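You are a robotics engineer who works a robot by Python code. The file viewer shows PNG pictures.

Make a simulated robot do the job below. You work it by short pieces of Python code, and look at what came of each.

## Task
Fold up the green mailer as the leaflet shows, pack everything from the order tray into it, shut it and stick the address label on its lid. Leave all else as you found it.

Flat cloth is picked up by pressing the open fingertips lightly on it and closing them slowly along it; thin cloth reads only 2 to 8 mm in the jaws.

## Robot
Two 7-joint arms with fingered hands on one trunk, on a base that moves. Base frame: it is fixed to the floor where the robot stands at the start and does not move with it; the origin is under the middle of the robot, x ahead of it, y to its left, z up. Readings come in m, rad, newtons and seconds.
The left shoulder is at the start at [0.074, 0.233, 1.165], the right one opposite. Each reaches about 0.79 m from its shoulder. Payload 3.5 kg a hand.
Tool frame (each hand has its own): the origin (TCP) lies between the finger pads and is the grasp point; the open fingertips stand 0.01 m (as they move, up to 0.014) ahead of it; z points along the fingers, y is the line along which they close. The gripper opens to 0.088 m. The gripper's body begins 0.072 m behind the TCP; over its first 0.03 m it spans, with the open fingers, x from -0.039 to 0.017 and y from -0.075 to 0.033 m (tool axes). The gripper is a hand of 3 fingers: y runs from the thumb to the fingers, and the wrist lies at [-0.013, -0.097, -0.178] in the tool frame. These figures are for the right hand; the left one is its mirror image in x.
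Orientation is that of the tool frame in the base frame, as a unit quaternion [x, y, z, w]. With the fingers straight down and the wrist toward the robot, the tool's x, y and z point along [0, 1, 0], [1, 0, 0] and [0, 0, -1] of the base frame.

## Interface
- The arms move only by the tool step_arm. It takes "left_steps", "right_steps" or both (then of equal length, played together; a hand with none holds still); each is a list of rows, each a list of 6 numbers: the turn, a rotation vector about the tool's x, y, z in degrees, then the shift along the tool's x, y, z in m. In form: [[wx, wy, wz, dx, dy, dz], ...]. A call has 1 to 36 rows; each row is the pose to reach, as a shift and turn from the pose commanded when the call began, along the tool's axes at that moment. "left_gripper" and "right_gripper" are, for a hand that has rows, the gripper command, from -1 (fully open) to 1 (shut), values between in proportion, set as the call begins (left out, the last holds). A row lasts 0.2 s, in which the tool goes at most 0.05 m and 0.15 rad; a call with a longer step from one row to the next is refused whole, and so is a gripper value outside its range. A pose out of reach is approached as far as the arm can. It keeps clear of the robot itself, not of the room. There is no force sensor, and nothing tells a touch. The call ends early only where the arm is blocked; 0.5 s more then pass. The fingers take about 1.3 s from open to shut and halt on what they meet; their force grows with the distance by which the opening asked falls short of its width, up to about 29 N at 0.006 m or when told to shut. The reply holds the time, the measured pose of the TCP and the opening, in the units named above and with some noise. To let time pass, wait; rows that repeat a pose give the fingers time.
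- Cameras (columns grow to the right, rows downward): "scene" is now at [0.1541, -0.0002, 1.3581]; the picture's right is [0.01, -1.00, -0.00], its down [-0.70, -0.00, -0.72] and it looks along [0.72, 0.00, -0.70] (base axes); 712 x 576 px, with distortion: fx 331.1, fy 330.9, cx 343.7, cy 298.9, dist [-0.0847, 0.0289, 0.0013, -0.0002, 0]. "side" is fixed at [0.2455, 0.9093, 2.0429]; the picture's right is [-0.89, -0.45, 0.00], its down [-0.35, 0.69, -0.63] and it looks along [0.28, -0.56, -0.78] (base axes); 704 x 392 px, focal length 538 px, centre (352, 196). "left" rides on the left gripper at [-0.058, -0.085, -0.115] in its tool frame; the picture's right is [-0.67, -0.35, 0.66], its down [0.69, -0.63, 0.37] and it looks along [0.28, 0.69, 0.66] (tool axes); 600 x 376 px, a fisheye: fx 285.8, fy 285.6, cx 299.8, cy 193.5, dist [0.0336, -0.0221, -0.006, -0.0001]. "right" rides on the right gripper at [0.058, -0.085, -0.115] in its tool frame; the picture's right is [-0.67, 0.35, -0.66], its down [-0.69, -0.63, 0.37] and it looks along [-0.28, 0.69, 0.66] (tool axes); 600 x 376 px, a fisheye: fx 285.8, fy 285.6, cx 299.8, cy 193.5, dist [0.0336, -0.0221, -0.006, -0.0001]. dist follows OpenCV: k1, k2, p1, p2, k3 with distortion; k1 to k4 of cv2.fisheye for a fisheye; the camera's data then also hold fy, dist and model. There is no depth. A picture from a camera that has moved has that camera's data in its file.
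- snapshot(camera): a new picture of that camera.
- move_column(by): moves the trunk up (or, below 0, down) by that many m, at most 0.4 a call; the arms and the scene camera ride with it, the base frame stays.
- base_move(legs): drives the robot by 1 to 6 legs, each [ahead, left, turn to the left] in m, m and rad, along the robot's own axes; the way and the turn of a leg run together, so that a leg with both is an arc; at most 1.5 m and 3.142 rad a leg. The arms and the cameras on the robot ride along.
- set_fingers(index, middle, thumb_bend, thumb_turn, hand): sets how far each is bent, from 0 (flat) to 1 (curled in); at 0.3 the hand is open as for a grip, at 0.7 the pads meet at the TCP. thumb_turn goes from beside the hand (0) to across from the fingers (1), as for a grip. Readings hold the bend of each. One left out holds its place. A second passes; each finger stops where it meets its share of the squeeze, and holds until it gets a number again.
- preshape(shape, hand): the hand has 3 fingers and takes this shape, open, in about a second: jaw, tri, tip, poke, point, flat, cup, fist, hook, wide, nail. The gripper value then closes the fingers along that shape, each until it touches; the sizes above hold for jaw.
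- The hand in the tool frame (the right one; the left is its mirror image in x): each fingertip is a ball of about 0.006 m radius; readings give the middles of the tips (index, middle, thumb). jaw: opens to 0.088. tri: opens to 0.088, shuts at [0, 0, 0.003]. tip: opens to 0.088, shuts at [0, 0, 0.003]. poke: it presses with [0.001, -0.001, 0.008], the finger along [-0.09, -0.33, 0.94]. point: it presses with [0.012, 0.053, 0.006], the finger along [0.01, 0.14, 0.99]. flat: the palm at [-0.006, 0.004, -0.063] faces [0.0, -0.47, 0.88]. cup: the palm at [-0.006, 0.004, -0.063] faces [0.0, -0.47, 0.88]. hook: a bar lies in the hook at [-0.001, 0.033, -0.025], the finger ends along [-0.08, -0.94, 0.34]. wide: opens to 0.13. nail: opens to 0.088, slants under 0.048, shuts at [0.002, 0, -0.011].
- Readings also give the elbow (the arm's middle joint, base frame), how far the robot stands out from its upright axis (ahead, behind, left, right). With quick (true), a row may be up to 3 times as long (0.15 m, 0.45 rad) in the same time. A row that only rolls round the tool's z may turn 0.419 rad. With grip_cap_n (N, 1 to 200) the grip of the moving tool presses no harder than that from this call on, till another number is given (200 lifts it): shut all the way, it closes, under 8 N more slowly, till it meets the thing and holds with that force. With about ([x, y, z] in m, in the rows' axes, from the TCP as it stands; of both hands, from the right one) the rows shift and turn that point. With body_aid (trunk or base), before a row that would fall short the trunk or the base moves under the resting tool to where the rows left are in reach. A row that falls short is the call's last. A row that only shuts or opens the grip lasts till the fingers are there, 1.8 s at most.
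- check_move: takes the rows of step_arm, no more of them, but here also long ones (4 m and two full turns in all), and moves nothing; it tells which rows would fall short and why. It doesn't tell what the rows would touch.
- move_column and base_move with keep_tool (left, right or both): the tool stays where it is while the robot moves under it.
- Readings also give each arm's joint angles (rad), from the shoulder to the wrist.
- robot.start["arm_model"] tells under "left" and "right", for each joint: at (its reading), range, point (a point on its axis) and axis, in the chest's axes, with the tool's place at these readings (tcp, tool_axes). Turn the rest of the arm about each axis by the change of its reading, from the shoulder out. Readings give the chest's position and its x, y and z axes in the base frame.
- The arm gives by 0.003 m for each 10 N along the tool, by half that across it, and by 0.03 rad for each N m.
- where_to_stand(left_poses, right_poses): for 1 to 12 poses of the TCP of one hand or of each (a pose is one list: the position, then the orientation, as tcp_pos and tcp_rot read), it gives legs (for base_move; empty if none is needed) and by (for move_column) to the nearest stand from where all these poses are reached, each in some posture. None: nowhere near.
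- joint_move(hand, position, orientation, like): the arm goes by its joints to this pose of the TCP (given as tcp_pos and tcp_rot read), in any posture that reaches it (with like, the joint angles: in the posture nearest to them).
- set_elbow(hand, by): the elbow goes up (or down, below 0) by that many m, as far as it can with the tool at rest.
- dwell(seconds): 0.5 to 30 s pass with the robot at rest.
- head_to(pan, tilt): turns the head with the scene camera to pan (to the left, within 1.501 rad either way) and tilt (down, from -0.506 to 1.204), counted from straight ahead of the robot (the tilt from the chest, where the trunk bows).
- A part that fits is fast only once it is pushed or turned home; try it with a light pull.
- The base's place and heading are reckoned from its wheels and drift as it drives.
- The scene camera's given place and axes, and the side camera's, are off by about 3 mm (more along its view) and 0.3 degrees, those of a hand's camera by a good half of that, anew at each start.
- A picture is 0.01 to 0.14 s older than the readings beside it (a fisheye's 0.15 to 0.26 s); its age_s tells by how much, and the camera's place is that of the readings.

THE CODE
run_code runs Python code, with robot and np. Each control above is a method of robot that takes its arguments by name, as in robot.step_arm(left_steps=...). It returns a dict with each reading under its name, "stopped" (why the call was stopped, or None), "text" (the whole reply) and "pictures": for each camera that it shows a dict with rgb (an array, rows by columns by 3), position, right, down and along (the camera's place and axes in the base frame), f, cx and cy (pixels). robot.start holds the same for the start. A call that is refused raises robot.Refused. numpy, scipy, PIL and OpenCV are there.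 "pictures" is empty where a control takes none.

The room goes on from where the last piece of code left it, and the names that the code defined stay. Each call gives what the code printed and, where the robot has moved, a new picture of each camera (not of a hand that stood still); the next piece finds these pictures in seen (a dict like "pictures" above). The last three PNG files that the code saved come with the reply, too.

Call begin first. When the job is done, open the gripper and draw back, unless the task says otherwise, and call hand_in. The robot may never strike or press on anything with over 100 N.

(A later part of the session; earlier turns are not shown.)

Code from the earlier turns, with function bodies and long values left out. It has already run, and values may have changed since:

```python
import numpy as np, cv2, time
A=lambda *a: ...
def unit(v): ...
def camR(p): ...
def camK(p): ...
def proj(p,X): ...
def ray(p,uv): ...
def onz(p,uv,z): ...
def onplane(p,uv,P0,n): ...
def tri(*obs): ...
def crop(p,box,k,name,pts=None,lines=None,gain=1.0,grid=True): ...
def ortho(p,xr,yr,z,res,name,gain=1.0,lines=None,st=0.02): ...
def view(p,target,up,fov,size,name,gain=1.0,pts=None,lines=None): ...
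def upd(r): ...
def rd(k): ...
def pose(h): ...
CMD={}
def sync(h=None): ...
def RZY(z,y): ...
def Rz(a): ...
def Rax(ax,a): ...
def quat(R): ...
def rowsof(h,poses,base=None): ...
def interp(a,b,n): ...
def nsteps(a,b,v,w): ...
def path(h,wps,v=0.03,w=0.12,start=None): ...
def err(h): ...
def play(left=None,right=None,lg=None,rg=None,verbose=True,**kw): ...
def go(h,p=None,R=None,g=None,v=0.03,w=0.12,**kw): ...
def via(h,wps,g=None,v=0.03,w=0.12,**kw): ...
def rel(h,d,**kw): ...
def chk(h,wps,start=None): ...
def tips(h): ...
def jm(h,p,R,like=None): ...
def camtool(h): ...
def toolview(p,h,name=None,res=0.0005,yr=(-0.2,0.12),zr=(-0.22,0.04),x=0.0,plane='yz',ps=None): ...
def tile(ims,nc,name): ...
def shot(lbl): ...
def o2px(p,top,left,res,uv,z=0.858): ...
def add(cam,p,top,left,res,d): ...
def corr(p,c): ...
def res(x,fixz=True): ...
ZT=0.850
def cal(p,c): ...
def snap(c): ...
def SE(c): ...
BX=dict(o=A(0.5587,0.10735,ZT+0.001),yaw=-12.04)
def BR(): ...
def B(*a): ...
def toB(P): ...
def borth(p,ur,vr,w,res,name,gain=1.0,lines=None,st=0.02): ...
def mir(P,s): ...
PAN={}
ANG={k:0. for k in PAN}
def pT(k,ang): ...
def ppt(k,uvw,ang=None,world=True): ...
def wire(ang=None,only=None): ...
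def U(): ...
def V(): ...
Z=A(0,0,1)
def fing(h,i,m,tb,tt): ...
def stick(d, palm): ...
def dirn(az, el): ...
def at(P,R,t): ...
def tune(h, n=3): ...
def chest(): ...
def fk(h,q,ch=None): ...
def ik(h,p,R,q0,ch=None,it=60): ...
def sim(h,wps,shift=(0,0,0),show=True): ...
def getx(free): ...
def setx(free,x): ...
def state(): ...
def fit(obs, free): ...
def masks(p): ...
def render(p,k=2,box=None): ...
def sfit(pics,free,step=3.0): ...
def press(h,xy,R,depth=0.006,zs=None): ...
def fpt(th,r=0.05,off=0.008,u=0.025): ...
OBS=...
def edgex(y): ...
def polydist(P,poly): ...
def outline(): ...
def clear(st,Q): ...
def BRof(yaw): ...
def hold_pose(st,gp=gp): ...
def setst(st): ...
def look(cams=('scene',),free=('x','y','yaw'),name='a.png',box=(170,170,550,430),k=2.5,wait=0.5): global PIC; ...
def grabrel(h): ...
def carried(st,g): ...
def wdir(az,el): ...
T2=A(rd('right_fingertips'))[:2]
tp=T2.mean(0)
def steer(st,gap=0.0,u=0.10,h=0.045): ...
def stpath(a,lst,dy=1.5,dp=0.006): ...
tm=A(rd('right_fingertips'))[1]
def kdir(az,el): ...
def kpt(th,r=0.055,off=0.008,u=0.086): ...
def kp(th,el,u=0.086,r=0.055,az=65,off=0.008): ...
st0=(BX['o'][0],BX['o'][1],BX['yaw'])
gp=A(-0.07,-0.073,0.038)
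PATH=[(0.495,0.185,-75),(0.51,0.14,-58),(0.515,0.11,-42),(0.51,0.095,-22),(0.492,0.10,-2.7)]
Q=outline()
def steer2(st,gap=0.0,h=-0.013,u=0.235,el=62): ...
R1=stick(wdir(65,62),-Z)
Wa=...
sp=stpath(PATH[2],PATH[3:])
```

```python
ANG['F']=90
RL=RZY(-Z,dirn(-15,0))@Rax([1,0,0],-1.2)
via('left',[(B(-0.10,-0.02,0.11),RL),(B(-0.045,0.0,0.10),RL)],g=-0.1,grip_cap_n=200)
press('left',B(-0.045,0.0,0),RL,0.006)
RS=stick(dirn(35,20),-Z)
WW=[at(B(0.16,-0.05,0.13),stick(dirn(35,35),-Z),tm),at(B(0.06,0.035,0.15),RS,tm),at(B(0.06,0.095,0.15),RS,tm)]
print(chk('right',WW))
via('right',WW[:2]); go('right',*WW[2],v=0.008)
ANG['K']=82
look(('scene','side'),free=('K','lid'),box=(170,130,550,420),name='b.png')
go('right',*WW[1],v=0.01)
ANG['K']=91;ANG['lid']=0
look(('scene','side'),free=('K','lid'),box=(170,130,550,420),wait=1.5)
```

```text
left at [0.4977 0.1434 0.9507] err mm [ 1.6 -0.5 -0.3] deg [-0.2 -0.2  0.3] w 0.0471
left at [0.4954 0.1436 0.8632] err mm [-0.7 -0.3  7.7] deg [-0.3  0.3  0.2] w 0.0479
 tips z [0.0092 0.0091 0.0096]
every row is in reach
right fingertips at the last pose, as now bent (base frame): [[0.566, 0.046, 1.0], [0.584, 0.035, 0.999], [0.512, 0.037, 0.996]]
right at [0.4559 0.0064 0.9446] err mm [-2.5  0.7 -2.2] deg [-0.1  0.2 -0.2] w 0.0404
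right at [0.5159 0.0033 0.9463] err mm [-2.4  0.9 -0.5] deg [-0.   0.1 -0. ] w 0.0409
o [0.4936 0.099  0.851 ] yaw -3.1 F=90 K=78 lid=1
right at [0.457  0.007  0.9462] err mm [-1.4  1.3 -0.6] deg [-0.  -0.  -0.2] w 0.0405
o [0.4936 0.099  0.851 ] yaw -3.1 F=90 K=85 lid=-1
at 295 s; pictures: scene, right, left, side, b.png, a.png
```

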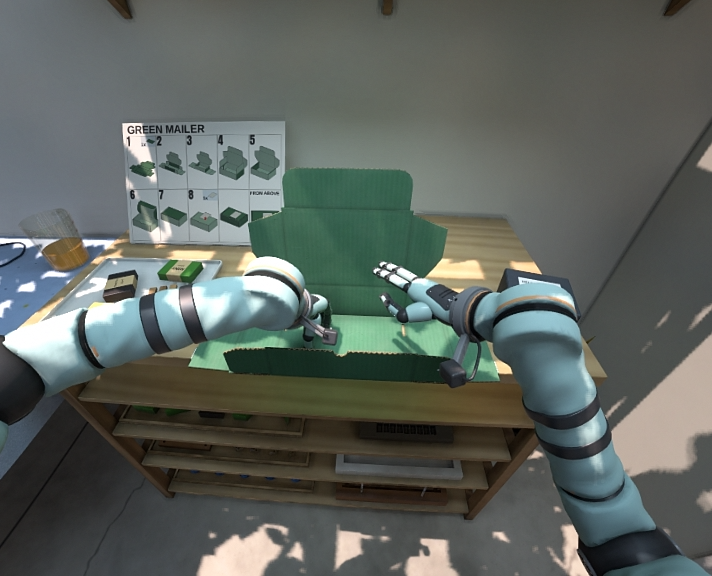

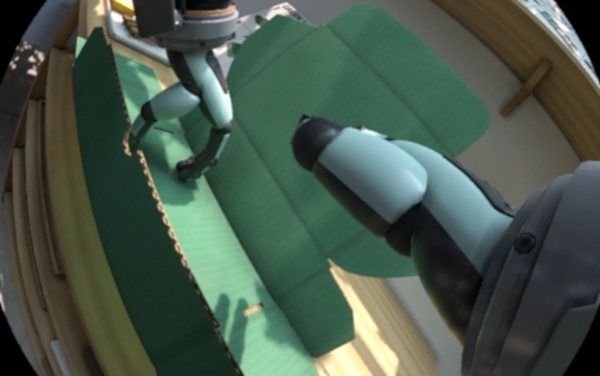

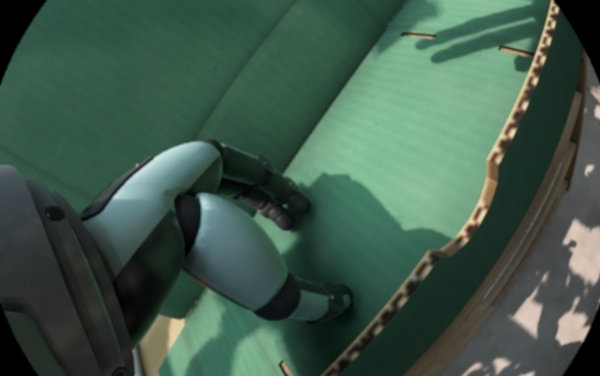

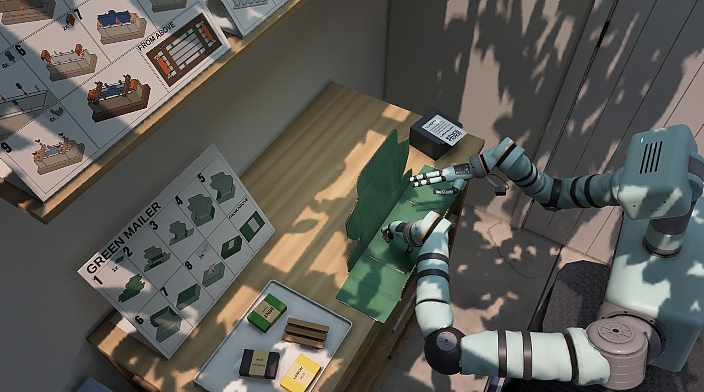

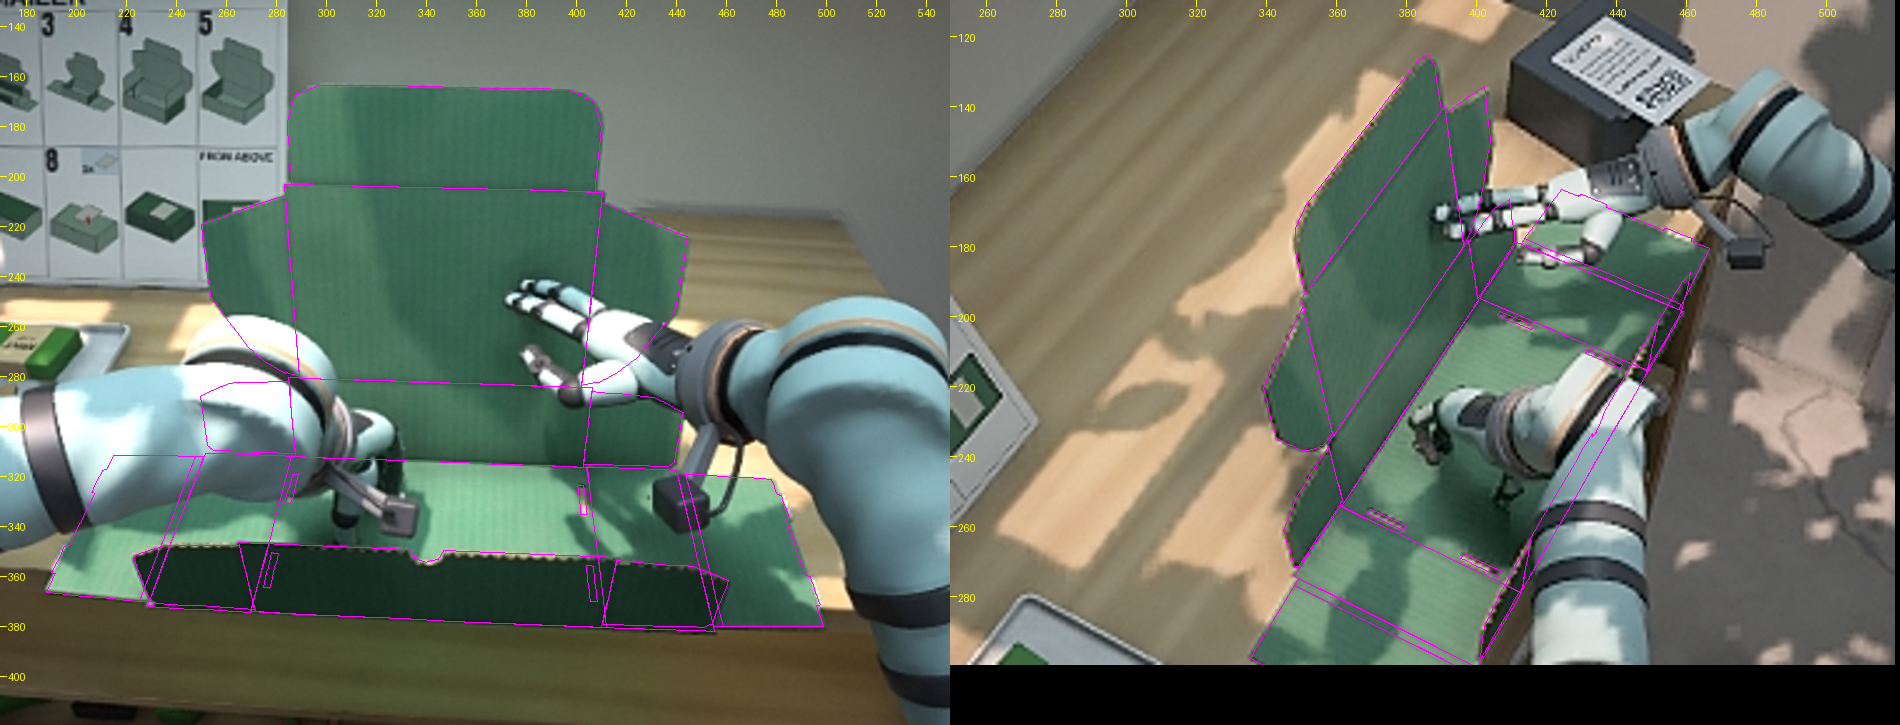

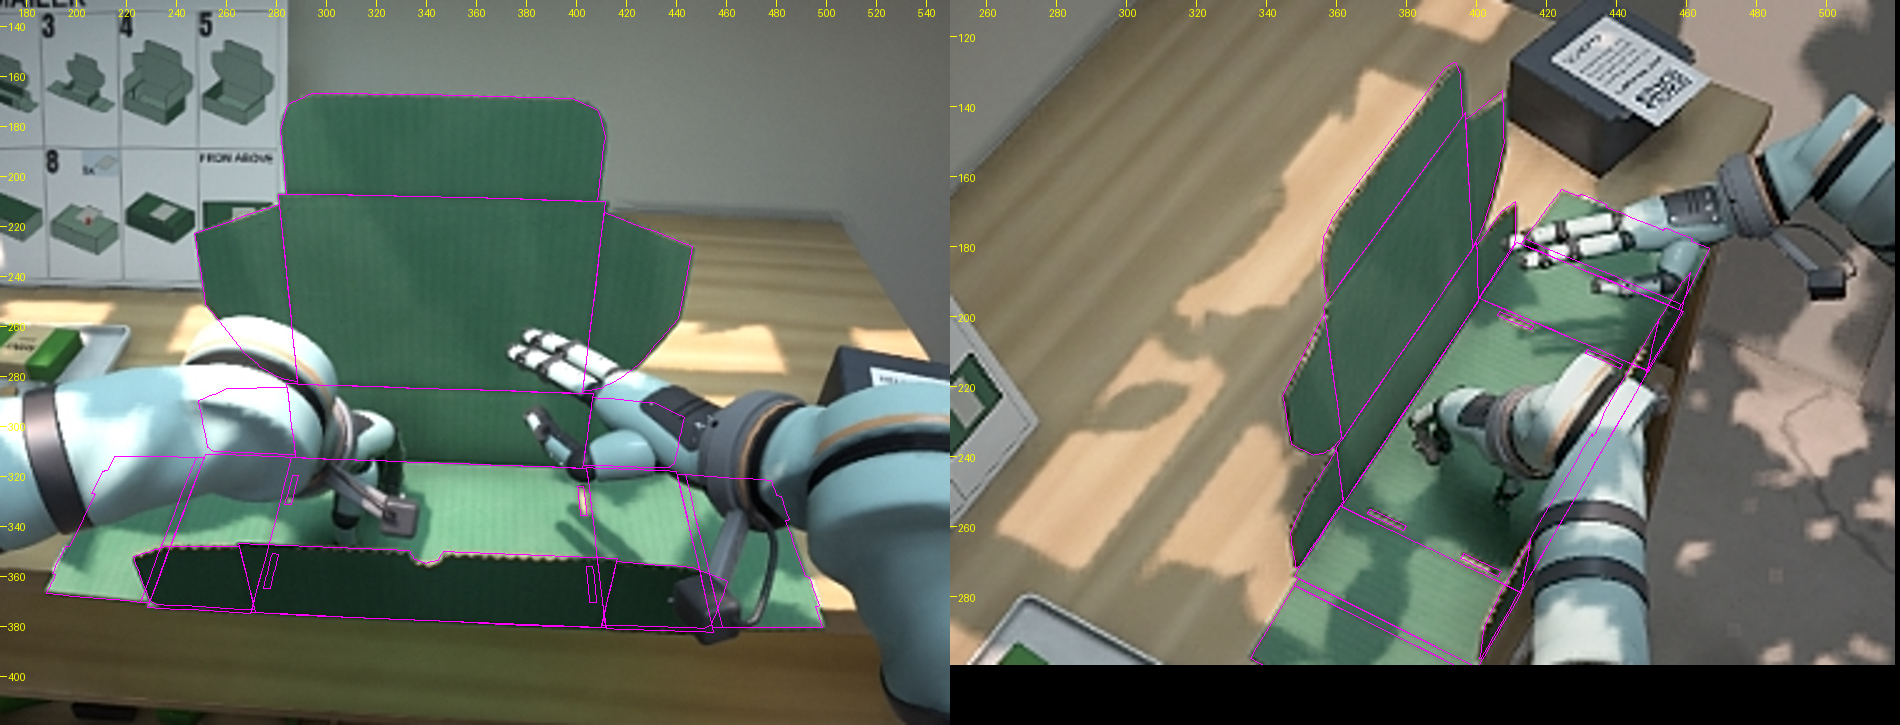

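```python
ANG['lid']=0; ANG['K']=84.5
def HN(s): return 'right' if s>0 else 'left'
TIP={'right':A([[0.0098,0.0803,-0.0205],[-0.0087,0.088,-0.0145]]),'left':A([[-0.0102,0.0798,-0.0195],[0.0087,0.0885,-0.016]])}
def pnormal(k,ang):
    R,t=pT(k,{**ANG,**ang}); return BR()@R[:,2]     # inner-face normal
def onpanel(h,k,uv,ang,R,off=0.0075,side=-1):
    # paddle pose: fingertips' mean over panel point uv, nearest tip 'off' from the panel's outer (side=-1) or inner face
    n=side*pnormal(k,ang); T=TIP[h]; m=T.mean(0); d=((T-m)@R.T@n).min()
    return at(ppt(k,uv,ang)+n*(off-d),R,m)
def earpose(s,which,phi,r=48,hh=40,az=None,el=55,off=0.0075):
    k='e'+which+('r' if s>0 else 'l')
    if az is None: az=75 if which=='K' else 35+min(phi,110)/110*40
    R=stick(dirn(s*az,el),-Z)
    return onpanel(HN(s),k,(s*(113+r),(74.5+hh)*(1 if which=='K' else -1)),{k:phi},R,off)
def shift(ps,d): return (ps[0]+A(d),ps[1])
s=1
e0=earpose(s,'K',0,off=0.014)
WA=[at(B(s*0.12,0.0,0.15),stick(dirn(s*50,40),-Z),TIP['right'].mean(0)),shift(e0,s*0.055*U()-0.04*V()+0.07*Z),shift(e0,s*0.055*U()+0.005*Z),e0]
WB=[earpose(s,'K',ph) for ph in range(0,129,16)]
print(chk('right',WA+WB)); sim('right',WA+WB[::4])
```

```text
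every row is in reach
right fingertips at the last pose, as now bent (base frame): [[0.509, 0.004, 0.899], [0.53, 0.005, 0.893], [0.476, -0.031, 0.924]]
 q [ 0.93  0.72 -0.07  1.94  1.82 -2.03  0.65] miss 0.000 margin 0.57 elbow [ 0.2  -0.3   0.94]
 q [ 1.25  0.75 -0.13  1.06  2.07 -2.37 -0.08] miss 0.000 margin 0.50 elbow [ 0.25 -0.28  1.02]
 q [ 1.33  0.62 -0.05  0.69  1.7  -2.13 -0.49] miss 0.000 margin 0.66 elbow [ 0.27 -0.24  1.02]
 q [ 1.31  0.54 -0.09  0.78  1.67 -2.1  -0.39] miss 0.000 margin 0.75 elbow [ 0.27 -0.22  1.01]
 q [ 1.28  0.55 -0.09  0.85  1.7  -2.13 -0.34] miss 0.000 margin 0.74 elbow [ 0.27 -0.22  1.  ]
 q [ 1.09  0.58 -0.1   1.29  1.89 -2.28 -0.  ] miss 0.000 margin 0.58 elbow [ 0.24 -0.25  0.96]
 q [ 1.1   0.51 -0.16  1.35  1.84 -2.25  0.09] miss 0.000 margin 0.61 elbow [ 0.24 -0.23  0.95]
at 295 s; pictures: scene, side
```

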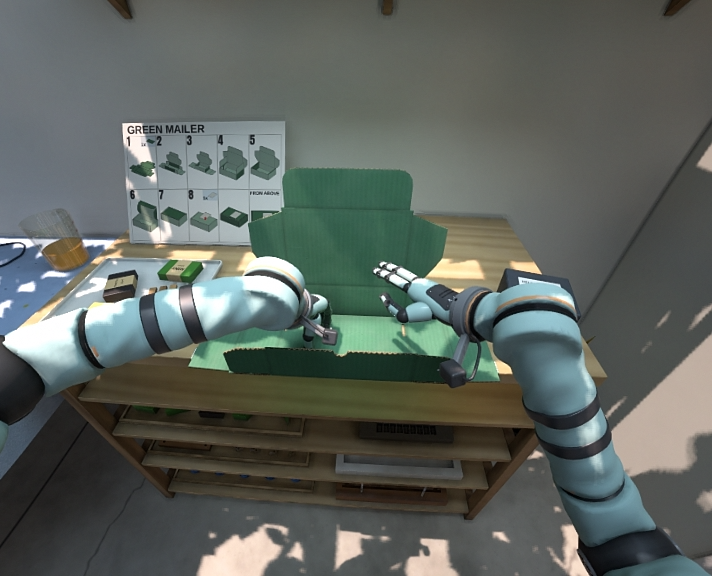

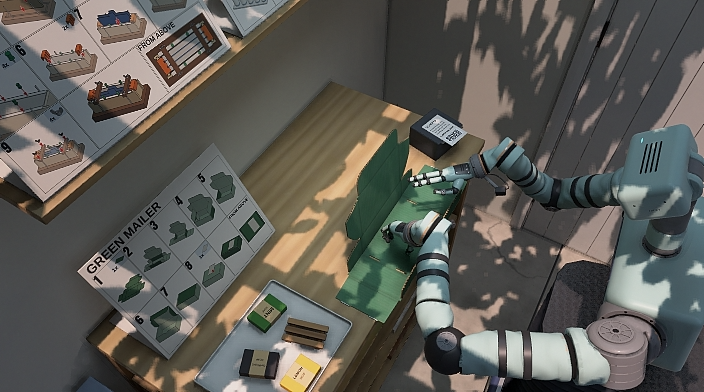

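```python
def spheres(h,shape='stick',w=0.05):
    L=[]
    def cap(a,b,r0,r1,tag,n=6):
        for t in np.linspace(0,1,n): L.append((A(a)*(1-t)+A(b)*t,r0*(1-t)+r1*t,tag))
    cap((6,27,-69),(6,-30,-95),10,14,'palm'); cap((-11,27,-69),(-11,-30,-95),10,14,'palm')
    cap((-10,-44,-110),(-13,-64,-134),32,38,'flange',3); cap((-13,-80,-155),(-13,-97,-178),46,52,'wrist',2)
    cap((30,-62,-116),(50,-80,-118),11,11,'cam',3); cap((62,-92,-122),(62,-92,-122),25,25,'cam',1)
    if shape=='stick':
        cap((8,30,-67),(9.5,72,-28),7,7,'index',7); cap((-10,31,-67),(-8.7,79,-22),7,7,'middle',7)
        cap((9.8,80,-20.5),(-8.7,88,-14.5),6,6,'tips',2)
        cap((15,-15,-80),(45,3,-62),13,11,'thumb',4); cap((45,3,-62),(45,24,-45),9,7,'thumb',3); cap((45,24,-45),(30,35,-40),7,7,'thumb',3)
    else:
        yt=w*500+6
        cap((5,-20,-78),(2,-(19+0.3*yt),-46),13,11,'thumb',4); cap((2,-(19+0.33*yt),-40),(0,-(8+0.75*yt),-12),8,7,'thumb',4)
        for x,e in((6,0),(-9,9)):
            cap((x,30,-67),(x,18+e+0.5*yt,-27),7,7.5,'fing',5); cap((x,18+e+0.5*yt,-27),(x,9+e/3+0.9*yt,-8),7.5,7,'fing',3)
        cap((0,-yt,2),(0,-yt,2),6,6,'tips',1); cap((5,yt,3),(-9,yt,3),6,6,'tips',2)
    P=np.array([l[0] for l in L])/1000; 
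    if h=='left': P[:,0]*=-1
    return P,np.array([l[1] for l in L])/1000,[l[2] for l in L]
def inpoly(P,poly):
    c=A(poly).astype(np.float32).reshape(-1,1,2); return np.array([cv2.pointPolygonTest(c,(float(a),float(b)),True) for a,b in P])
PRISM={'disp':([(0.523,-0.196),(0.618,-0.224),(0.586,-0.335),(0.465,-0.30),(0.475,-0.22)],0.945),'tray':(OBS['tray'],0.885)}
def gaps(h,ps,ang=None,shape='stick',w=0.05,thr=0.008,skip=('tips',),pans=None):
    P,r,tag=spheres(h,shape,w); W=ps[0]+P@ps[1].T; Qb=toB(W); out=[]; ang={**ANG,**(ang or {})}
    ok=np.array([t not in skip for t in tag])
    def rep(n,d):
        d=np.where(ok,d,9); i=d.argmin()
        if d[i]<thr: out.append('%s/%s %.0f'%(tag[i],n,d[i]*1000))
    for k in (pans or PAN):
        R,t=pT(k,ang); q=(Qb-t)@R; e=np.maximum(-inpoly(q[:,:2]*1000,PAN[k][3]),0)/1000
        rep(k,np.hypot(e,q[:,2])-r-0.0008)
    for n,(poly,top) in PRISM.items():
        e=np.maximum(-inpoly(W[:,:2]*1000,A(poly)*1000),0)/1000; rep(n,np.hypot(e,np.maximum(W[:,2]-top,0))-r)
    rep('table',np.hypot(np.maximum(edgex(W[:,1])-W[:,0],0),np.maximum(W[:,2]-ZT,0))-r)
    return out
def handgap(a,b,sa='stick',sb='jaw',wa=0.05,wb=0.05):
    P,r,t=spheres('right',sa,wa);Q2,r2,t2=spheres('left',sb,wb)
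    D=np.linalg.norm((a[0]+P@a[1].T)[:,None]-(b[0]+Q2@b[1].T)[None],axis=2)-r[:,None]-r2[None]; i,j=np.unravel_index(D.argmin(),D.shape); return '%s/%s %.0f'%(t[i],t2[j],D[i,j]*1000)
for ps in path('right',WA,0.04,0.2): print(gaps('right',ps,thr=0.012),end=' ')
print()
for ph,ps in zip(range(0,129,16),WB): print(ph,gaps('right',ps,{'eKr':ph}),handgap(ps,CMD['left']))
```

```text
[] [] [] [] [] [] [] [] ['thumb/disp 5'] ['index/eKr 10'] ['index/eKr 2'] 
0 ['index/eKr -4'] tips/fing 187
16 ['index/eKr -1'] tips/fing 187
32 ['index/eKr 1'] tips/fing 182
48 ['index/eKr 3'] tips/fing 174
64 ['index/eKr 5'] tips/fing 162
80 ['index/eKr 6'] tips/fing 147
96 ['middle/eKr 7'] tips/fing 134
112 ['middle/eKr 8'] tips/fing 123
128 ['middle/eKr 7'] tips/fing 112
at 295 s; pictures: none, as the robot has not moved
```

```python
def foldear(s,which,amax=128,show=True):
    h=HN(s); k='e'+which+('r' if s>0 else 'l'); a0=ANG[k]
    P=[earpose(s,which,ph) for ph in list(np.arange(a0,amax,12))+[amax]]
    via(h,P,v=0.008,w=0.05)
    ANG[k]=amax; look(('scene',h),free=None,name='b.png',box=(170,200,550,420),wait=0.5)
    via(h,[earpose(s,which,ph) for ph in (amax-20,amax-40,amax-55)]+[earpose(s,which,amax-65,off=0.012)],v=0.01,w=0.06)
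    ANG[k]=amax*0.68
WA=[at(B(s*0.12,0.0,0.15),stick(dirn(s*50,40),-Z),TIP['right'].mean(0)),shift(e0,s*0.04*U()-0.04*V()+0.07*Z),shift(e0,s*0.038*U()+0.015*Z),e0]
for ps in path('right',WA,0.03,0.2): print(gaps('right',ps,thr=0.012),end=' ')
via('right',WA[:3],v=0.02); go('right',*e0,v=0.01)
foldear(1,'K')
look(('scene','left'),free=None,box=(170,200,550,420),wait=1)
```

```text
[] [] [] [] [] [] [] [] [] [] [] [] ['index/eKr 6'] ['index/eKr 2'] right at [ 0.5564 -0.1862  0.8983] err mm [-2.3  0.9 -1.7] deg [ 0.2  0.1 -0.1] w 0.0404
right at [ 0.5602 -0.1485  0.8863] err mm [-0.5  0.7  1.3] deg [ 0.   0.1 -0.1] w 0.0407
right at [ 0.4927 -0.0776  0.8925] err mm [-1.4  1.6  0.7] deg [-0.1  0.  -0.2] w 0.0399
right at [ 0.5006 -0.1322  0.8912] err mm [-1.5  1.7  0.4] deg [ 0.   0.1 -0.1] w 0.0395
at 309 s; pictures: scene, right, side, b.png, a.png
```

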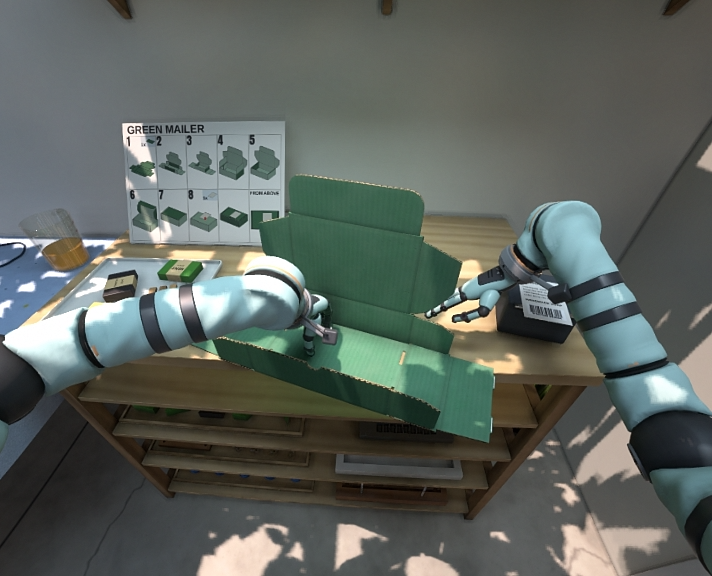

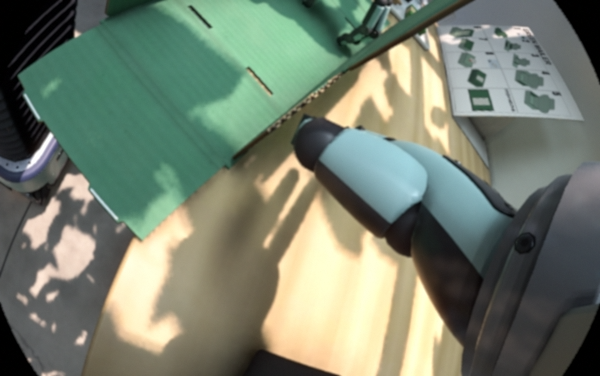

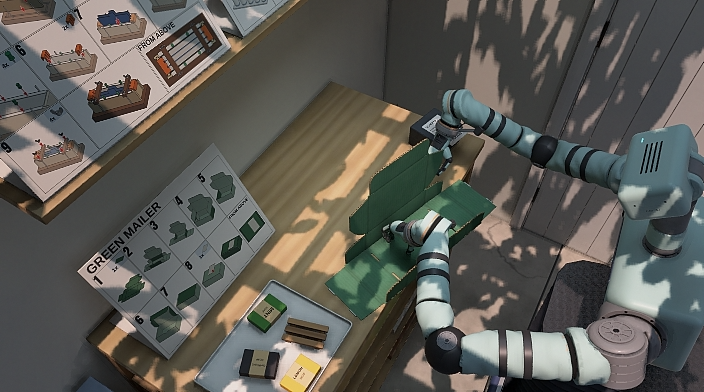

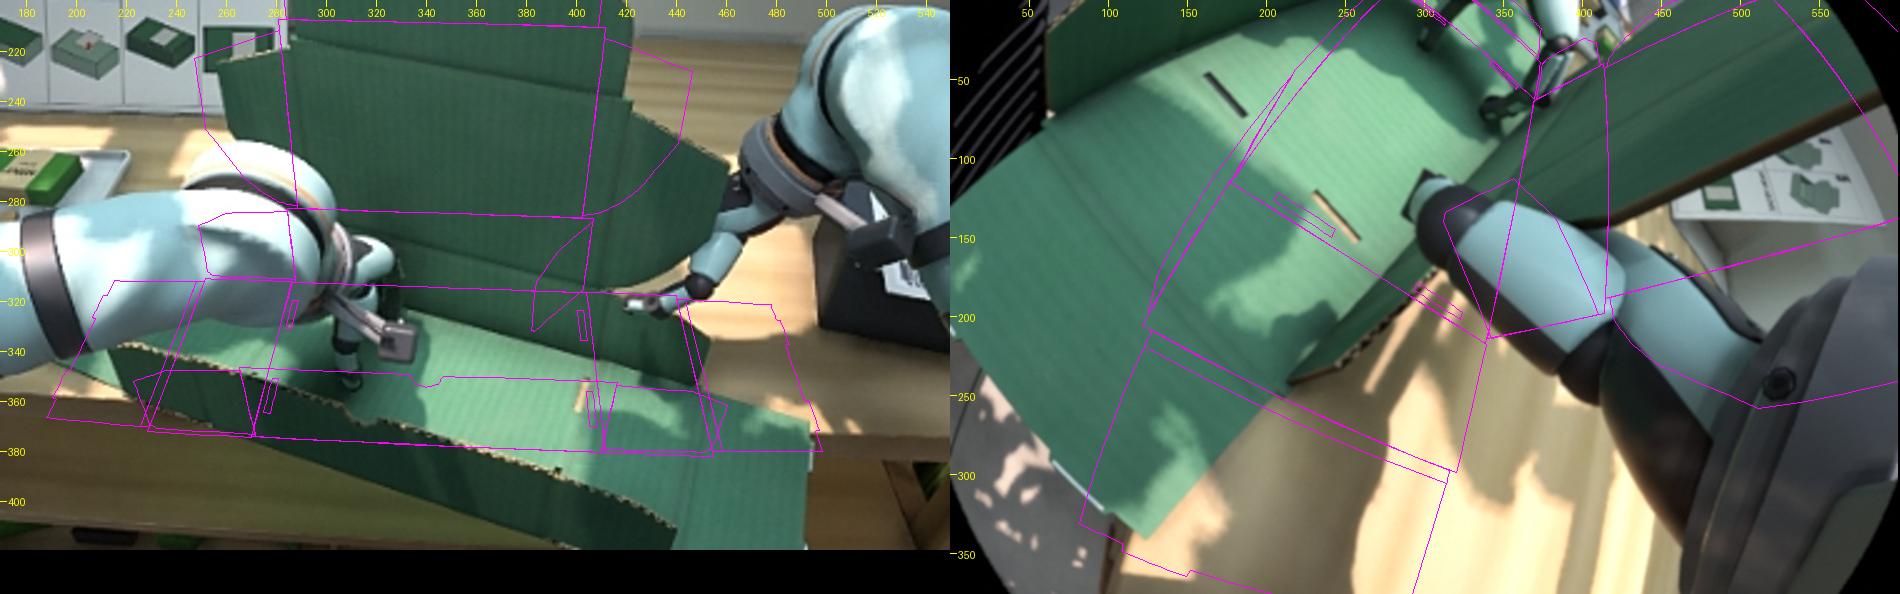

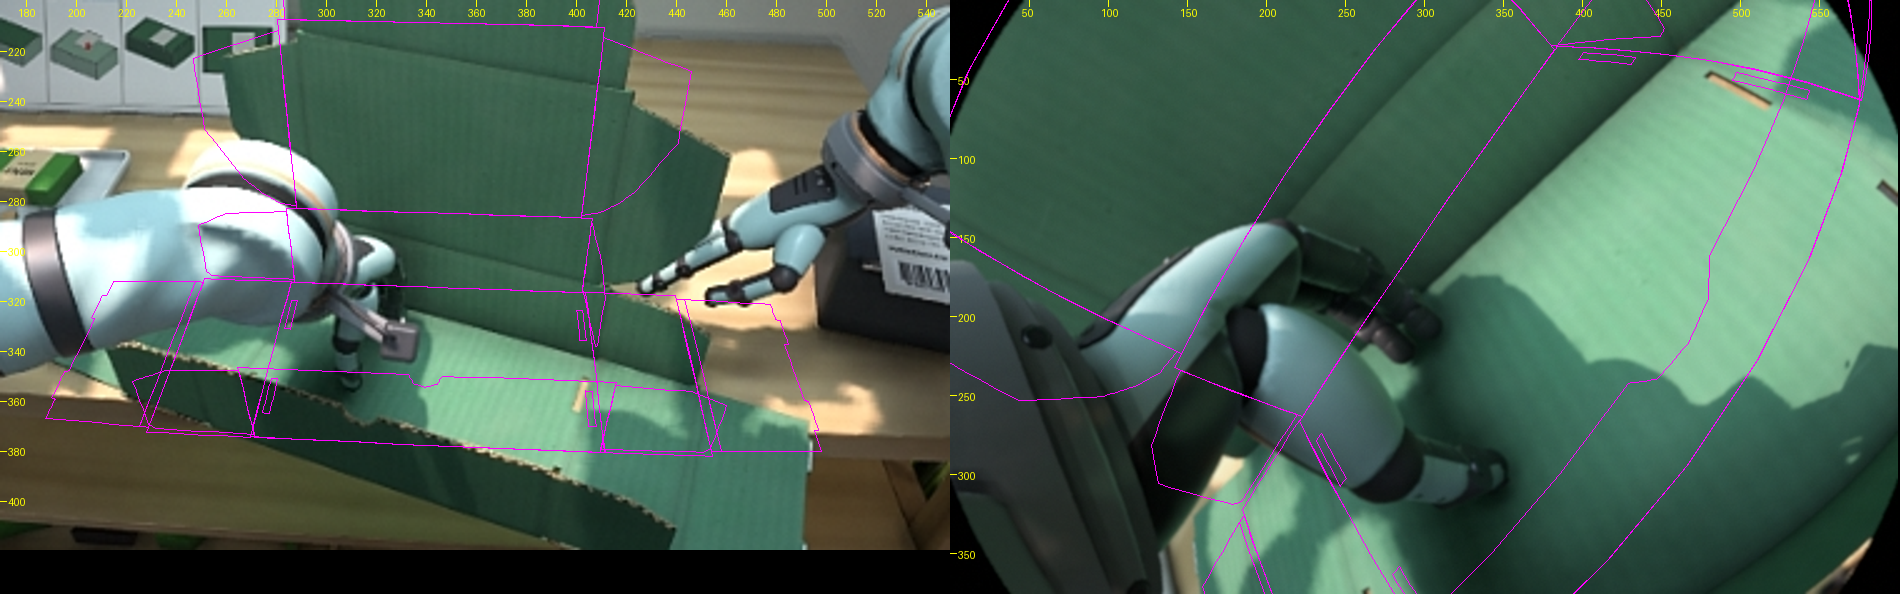

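```python
ANG['eKr']=0; ANG['K']=88; setst((0.47,0.11,-20))
look(('scene','right','left'),free=('x','y','yaw','K'),box=(170,160,550,450))
sfit([PIC['scene'],PIC['right']],['x','y','yaw','K','eKr'])
print(err('left'),rd('left_fingertips'),toB(tips('left')),rd('left_joint angles'))
view(PIC['right'],B(0.15,0.075,0.0),Z,40,(900,700),'b.png',gain=1.6);
view(PIC['scene'],B(0.15,0.075,0.0),Z,18,(900,700),'c.png',gain=1.4);
```

```text
o [0.4635 0.1134 0.851 ] yaw -21.1 F=90 K=90
o [0.4626 0.1137 0.851 ] yaw -21.1 F=90 K=89 eKr=4
(array([-0.0015, -0.0013,  0.0079]), array([-0.2096,  0.5768,  0.0577])) [[-0.0054, 0.0297, 0.0029], [0.0103, 0.0301, 0.003], [-0.0003, -0.0308, 0.0021]] [[-0.0346  0.0494  0.0099]
 [-0.0503  0.049   0.0097]
 [-0.0366 -0.0113  0.0099]] [1.436, 0.742, -1.15, 1.665, 1.258, -1.395, 1.384]
at 310 s; pictures: scene, side, a.png, b.png, c.png
```

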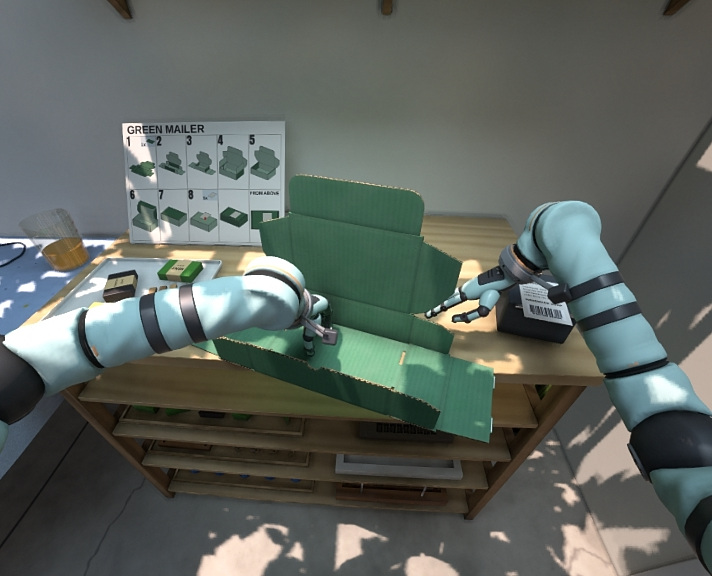

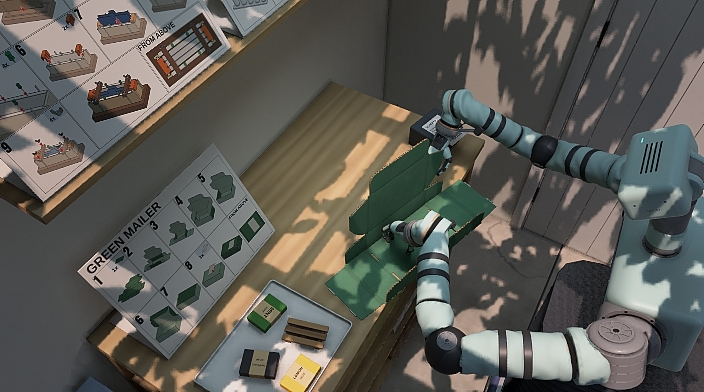

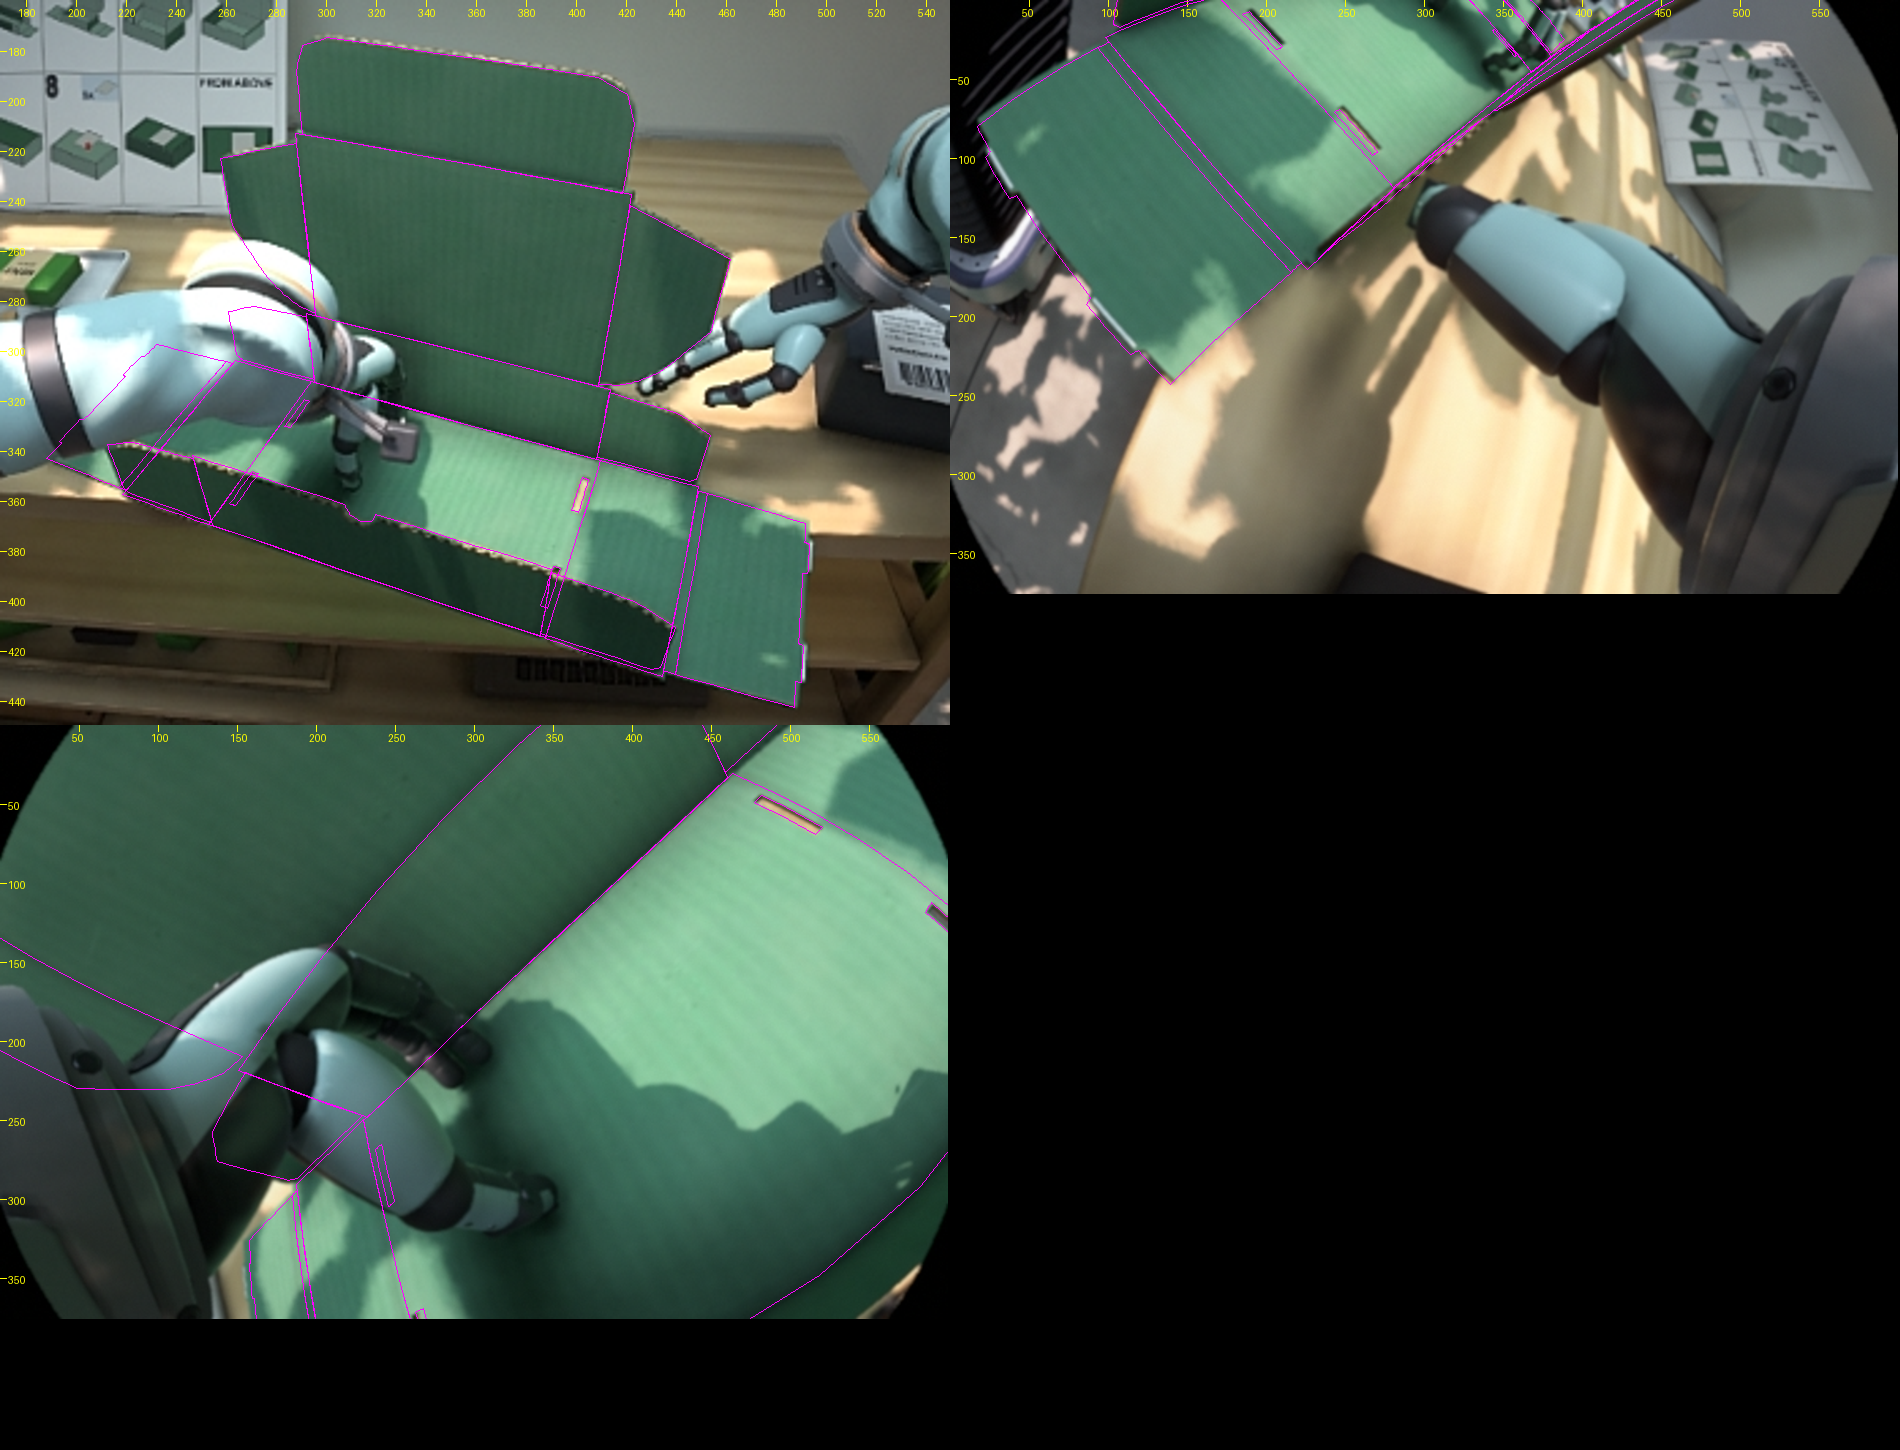

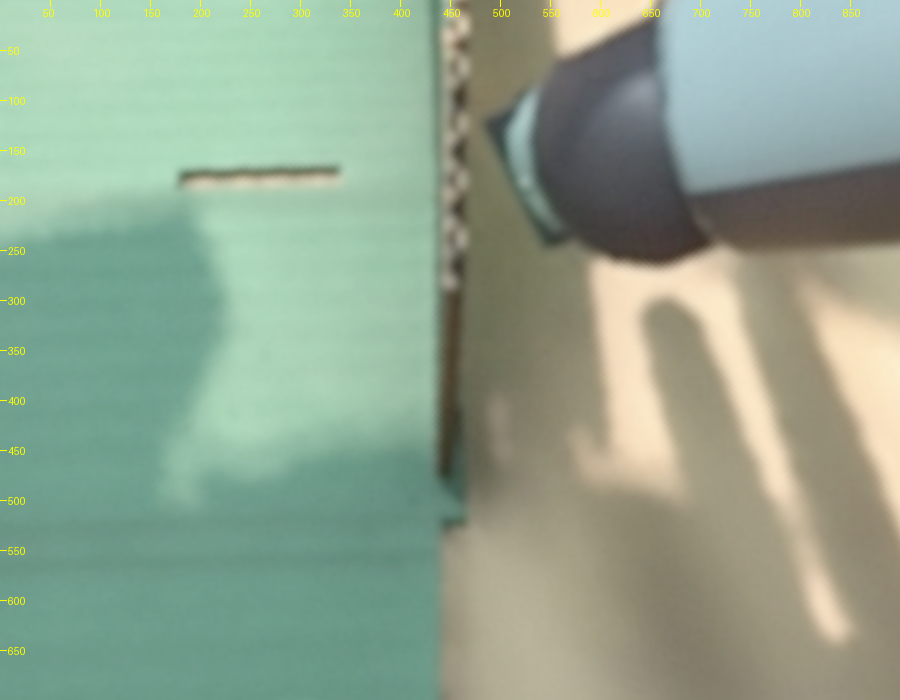

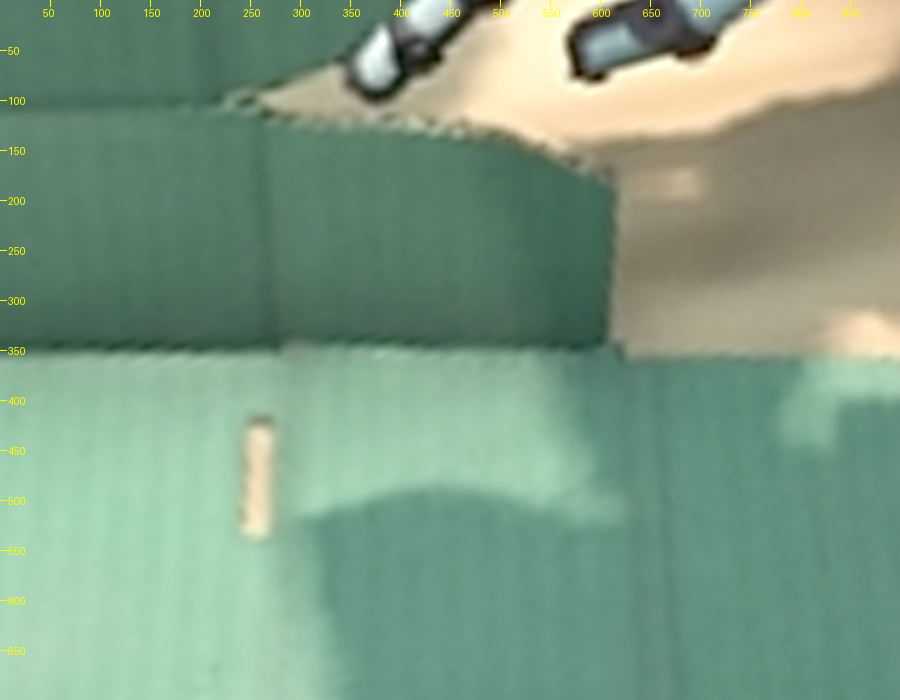

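```python
rel('right',0.05*U()+0.03*V()+0.03*Z,v=0.015)
print(gaps('right',CMD['right'],thr=0.02))
rel('left',[0,0,0.012],v=0.004,verbose=False); rel('left',0.09*Z-0.02*V(),v=0.02)
look(('scene','left'),free=('x','y','yaw'),box=(170,160,550,450),name='b.png')
st0=(BX['o'][0],BX['o'][1],BX['yaw'])
gp=A(-0.07,-0.074,0.038)
P,R=hold_pose(st0,gp)
go('left',P+0.065*Z,R,g=0.2)
go('left',P,R,v=0.015)
go('left',g=1,grip_cap_n=15); go('left')
def steer3(st,gap=0.0,h=0.02,u=0.095,az=35,el=45):
    R=stick(wdir(az,el),-Z); Rb=BRof(st[2]); off=((T2-tp)@R.T@Rb[:,1]).max()
    return at(A(st[0],st[1],ZT+0.001)+Rb@A(u,-0.0745-0.008-off-gap,h),R,tp)
R1=stick(wdir(50,50),-Z)
Wa=[at(B(0.25,0.08,0.13),R1,tp),at(B(0.22,-0.06,0.10),R1,tp),steer3(st0,0.02,h=0.09),steer3(st0,0.02),steer3(st0,0.002)]
for ps in path('right',Wa,0.04,0.2): print(gaps('right',ps,thr=0.012),end=' ')
PATH=[(0.50,0.105,-12),(0.53,0.10,-2.7)]
print(chk('right',Wa+[steer3(s) for s in PATH]))
```

```text
right at [ 0.5104 -0.1893  0.9206] err mm [-1.7  2.  -0.2] deg [ 0.1  0.1 -0.2] w 0.0396
[]
left at [0.4798 0.1531 0.9588] err mm [2.4 2.  1.3] deg [-0.2  0.2  0.1] w 0.0478
o [0.466  0.1143 0.851 ] yaw -21.4 F=90 K=89 eKr=4
left at [0.4242 0.2074 0.9543] err mm [1.5 0.9 0.3] deg [-0.1 -0.2  0.2] w 0.0354
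left at [0.4259 0.2077 0.8882] err mm [ 3.2  1.2 -0.8] deg [-0.2  0.   0.2] w 0.0351
left at [0.426  0.2076 0.8882] err mm [ 3.3  1.1 -0.8] deg [-0.2  0.   0.2] w 0.0
left at [0.426  0.2078 0.8882] err mm [ 3.3  1.3 -0.8] deg [0.  0.  0.2] w 0.0
[] [] [] [] [] [] [] [] [] [] [] [] [] [] ['middle/F 8', 'middle/eFr 10'] right hand would fall short: row 3, 4, 5 (row 3: joint 4 at its end (1 is at the shoulder); short by 0.116 m and 0.209 rad; another posture of the arm reaches the last pose; with body_aid the robot looks for a place from which the rows are in reach)
right fingertips at the last pose, as now bent (base frame): [[0.424, 0.016, 0.872], [0.441, 0.005, 0.868], [0.373, 0.006, 0.891]]
at 319 s; pictures: scene, right, left, side, b.png
```

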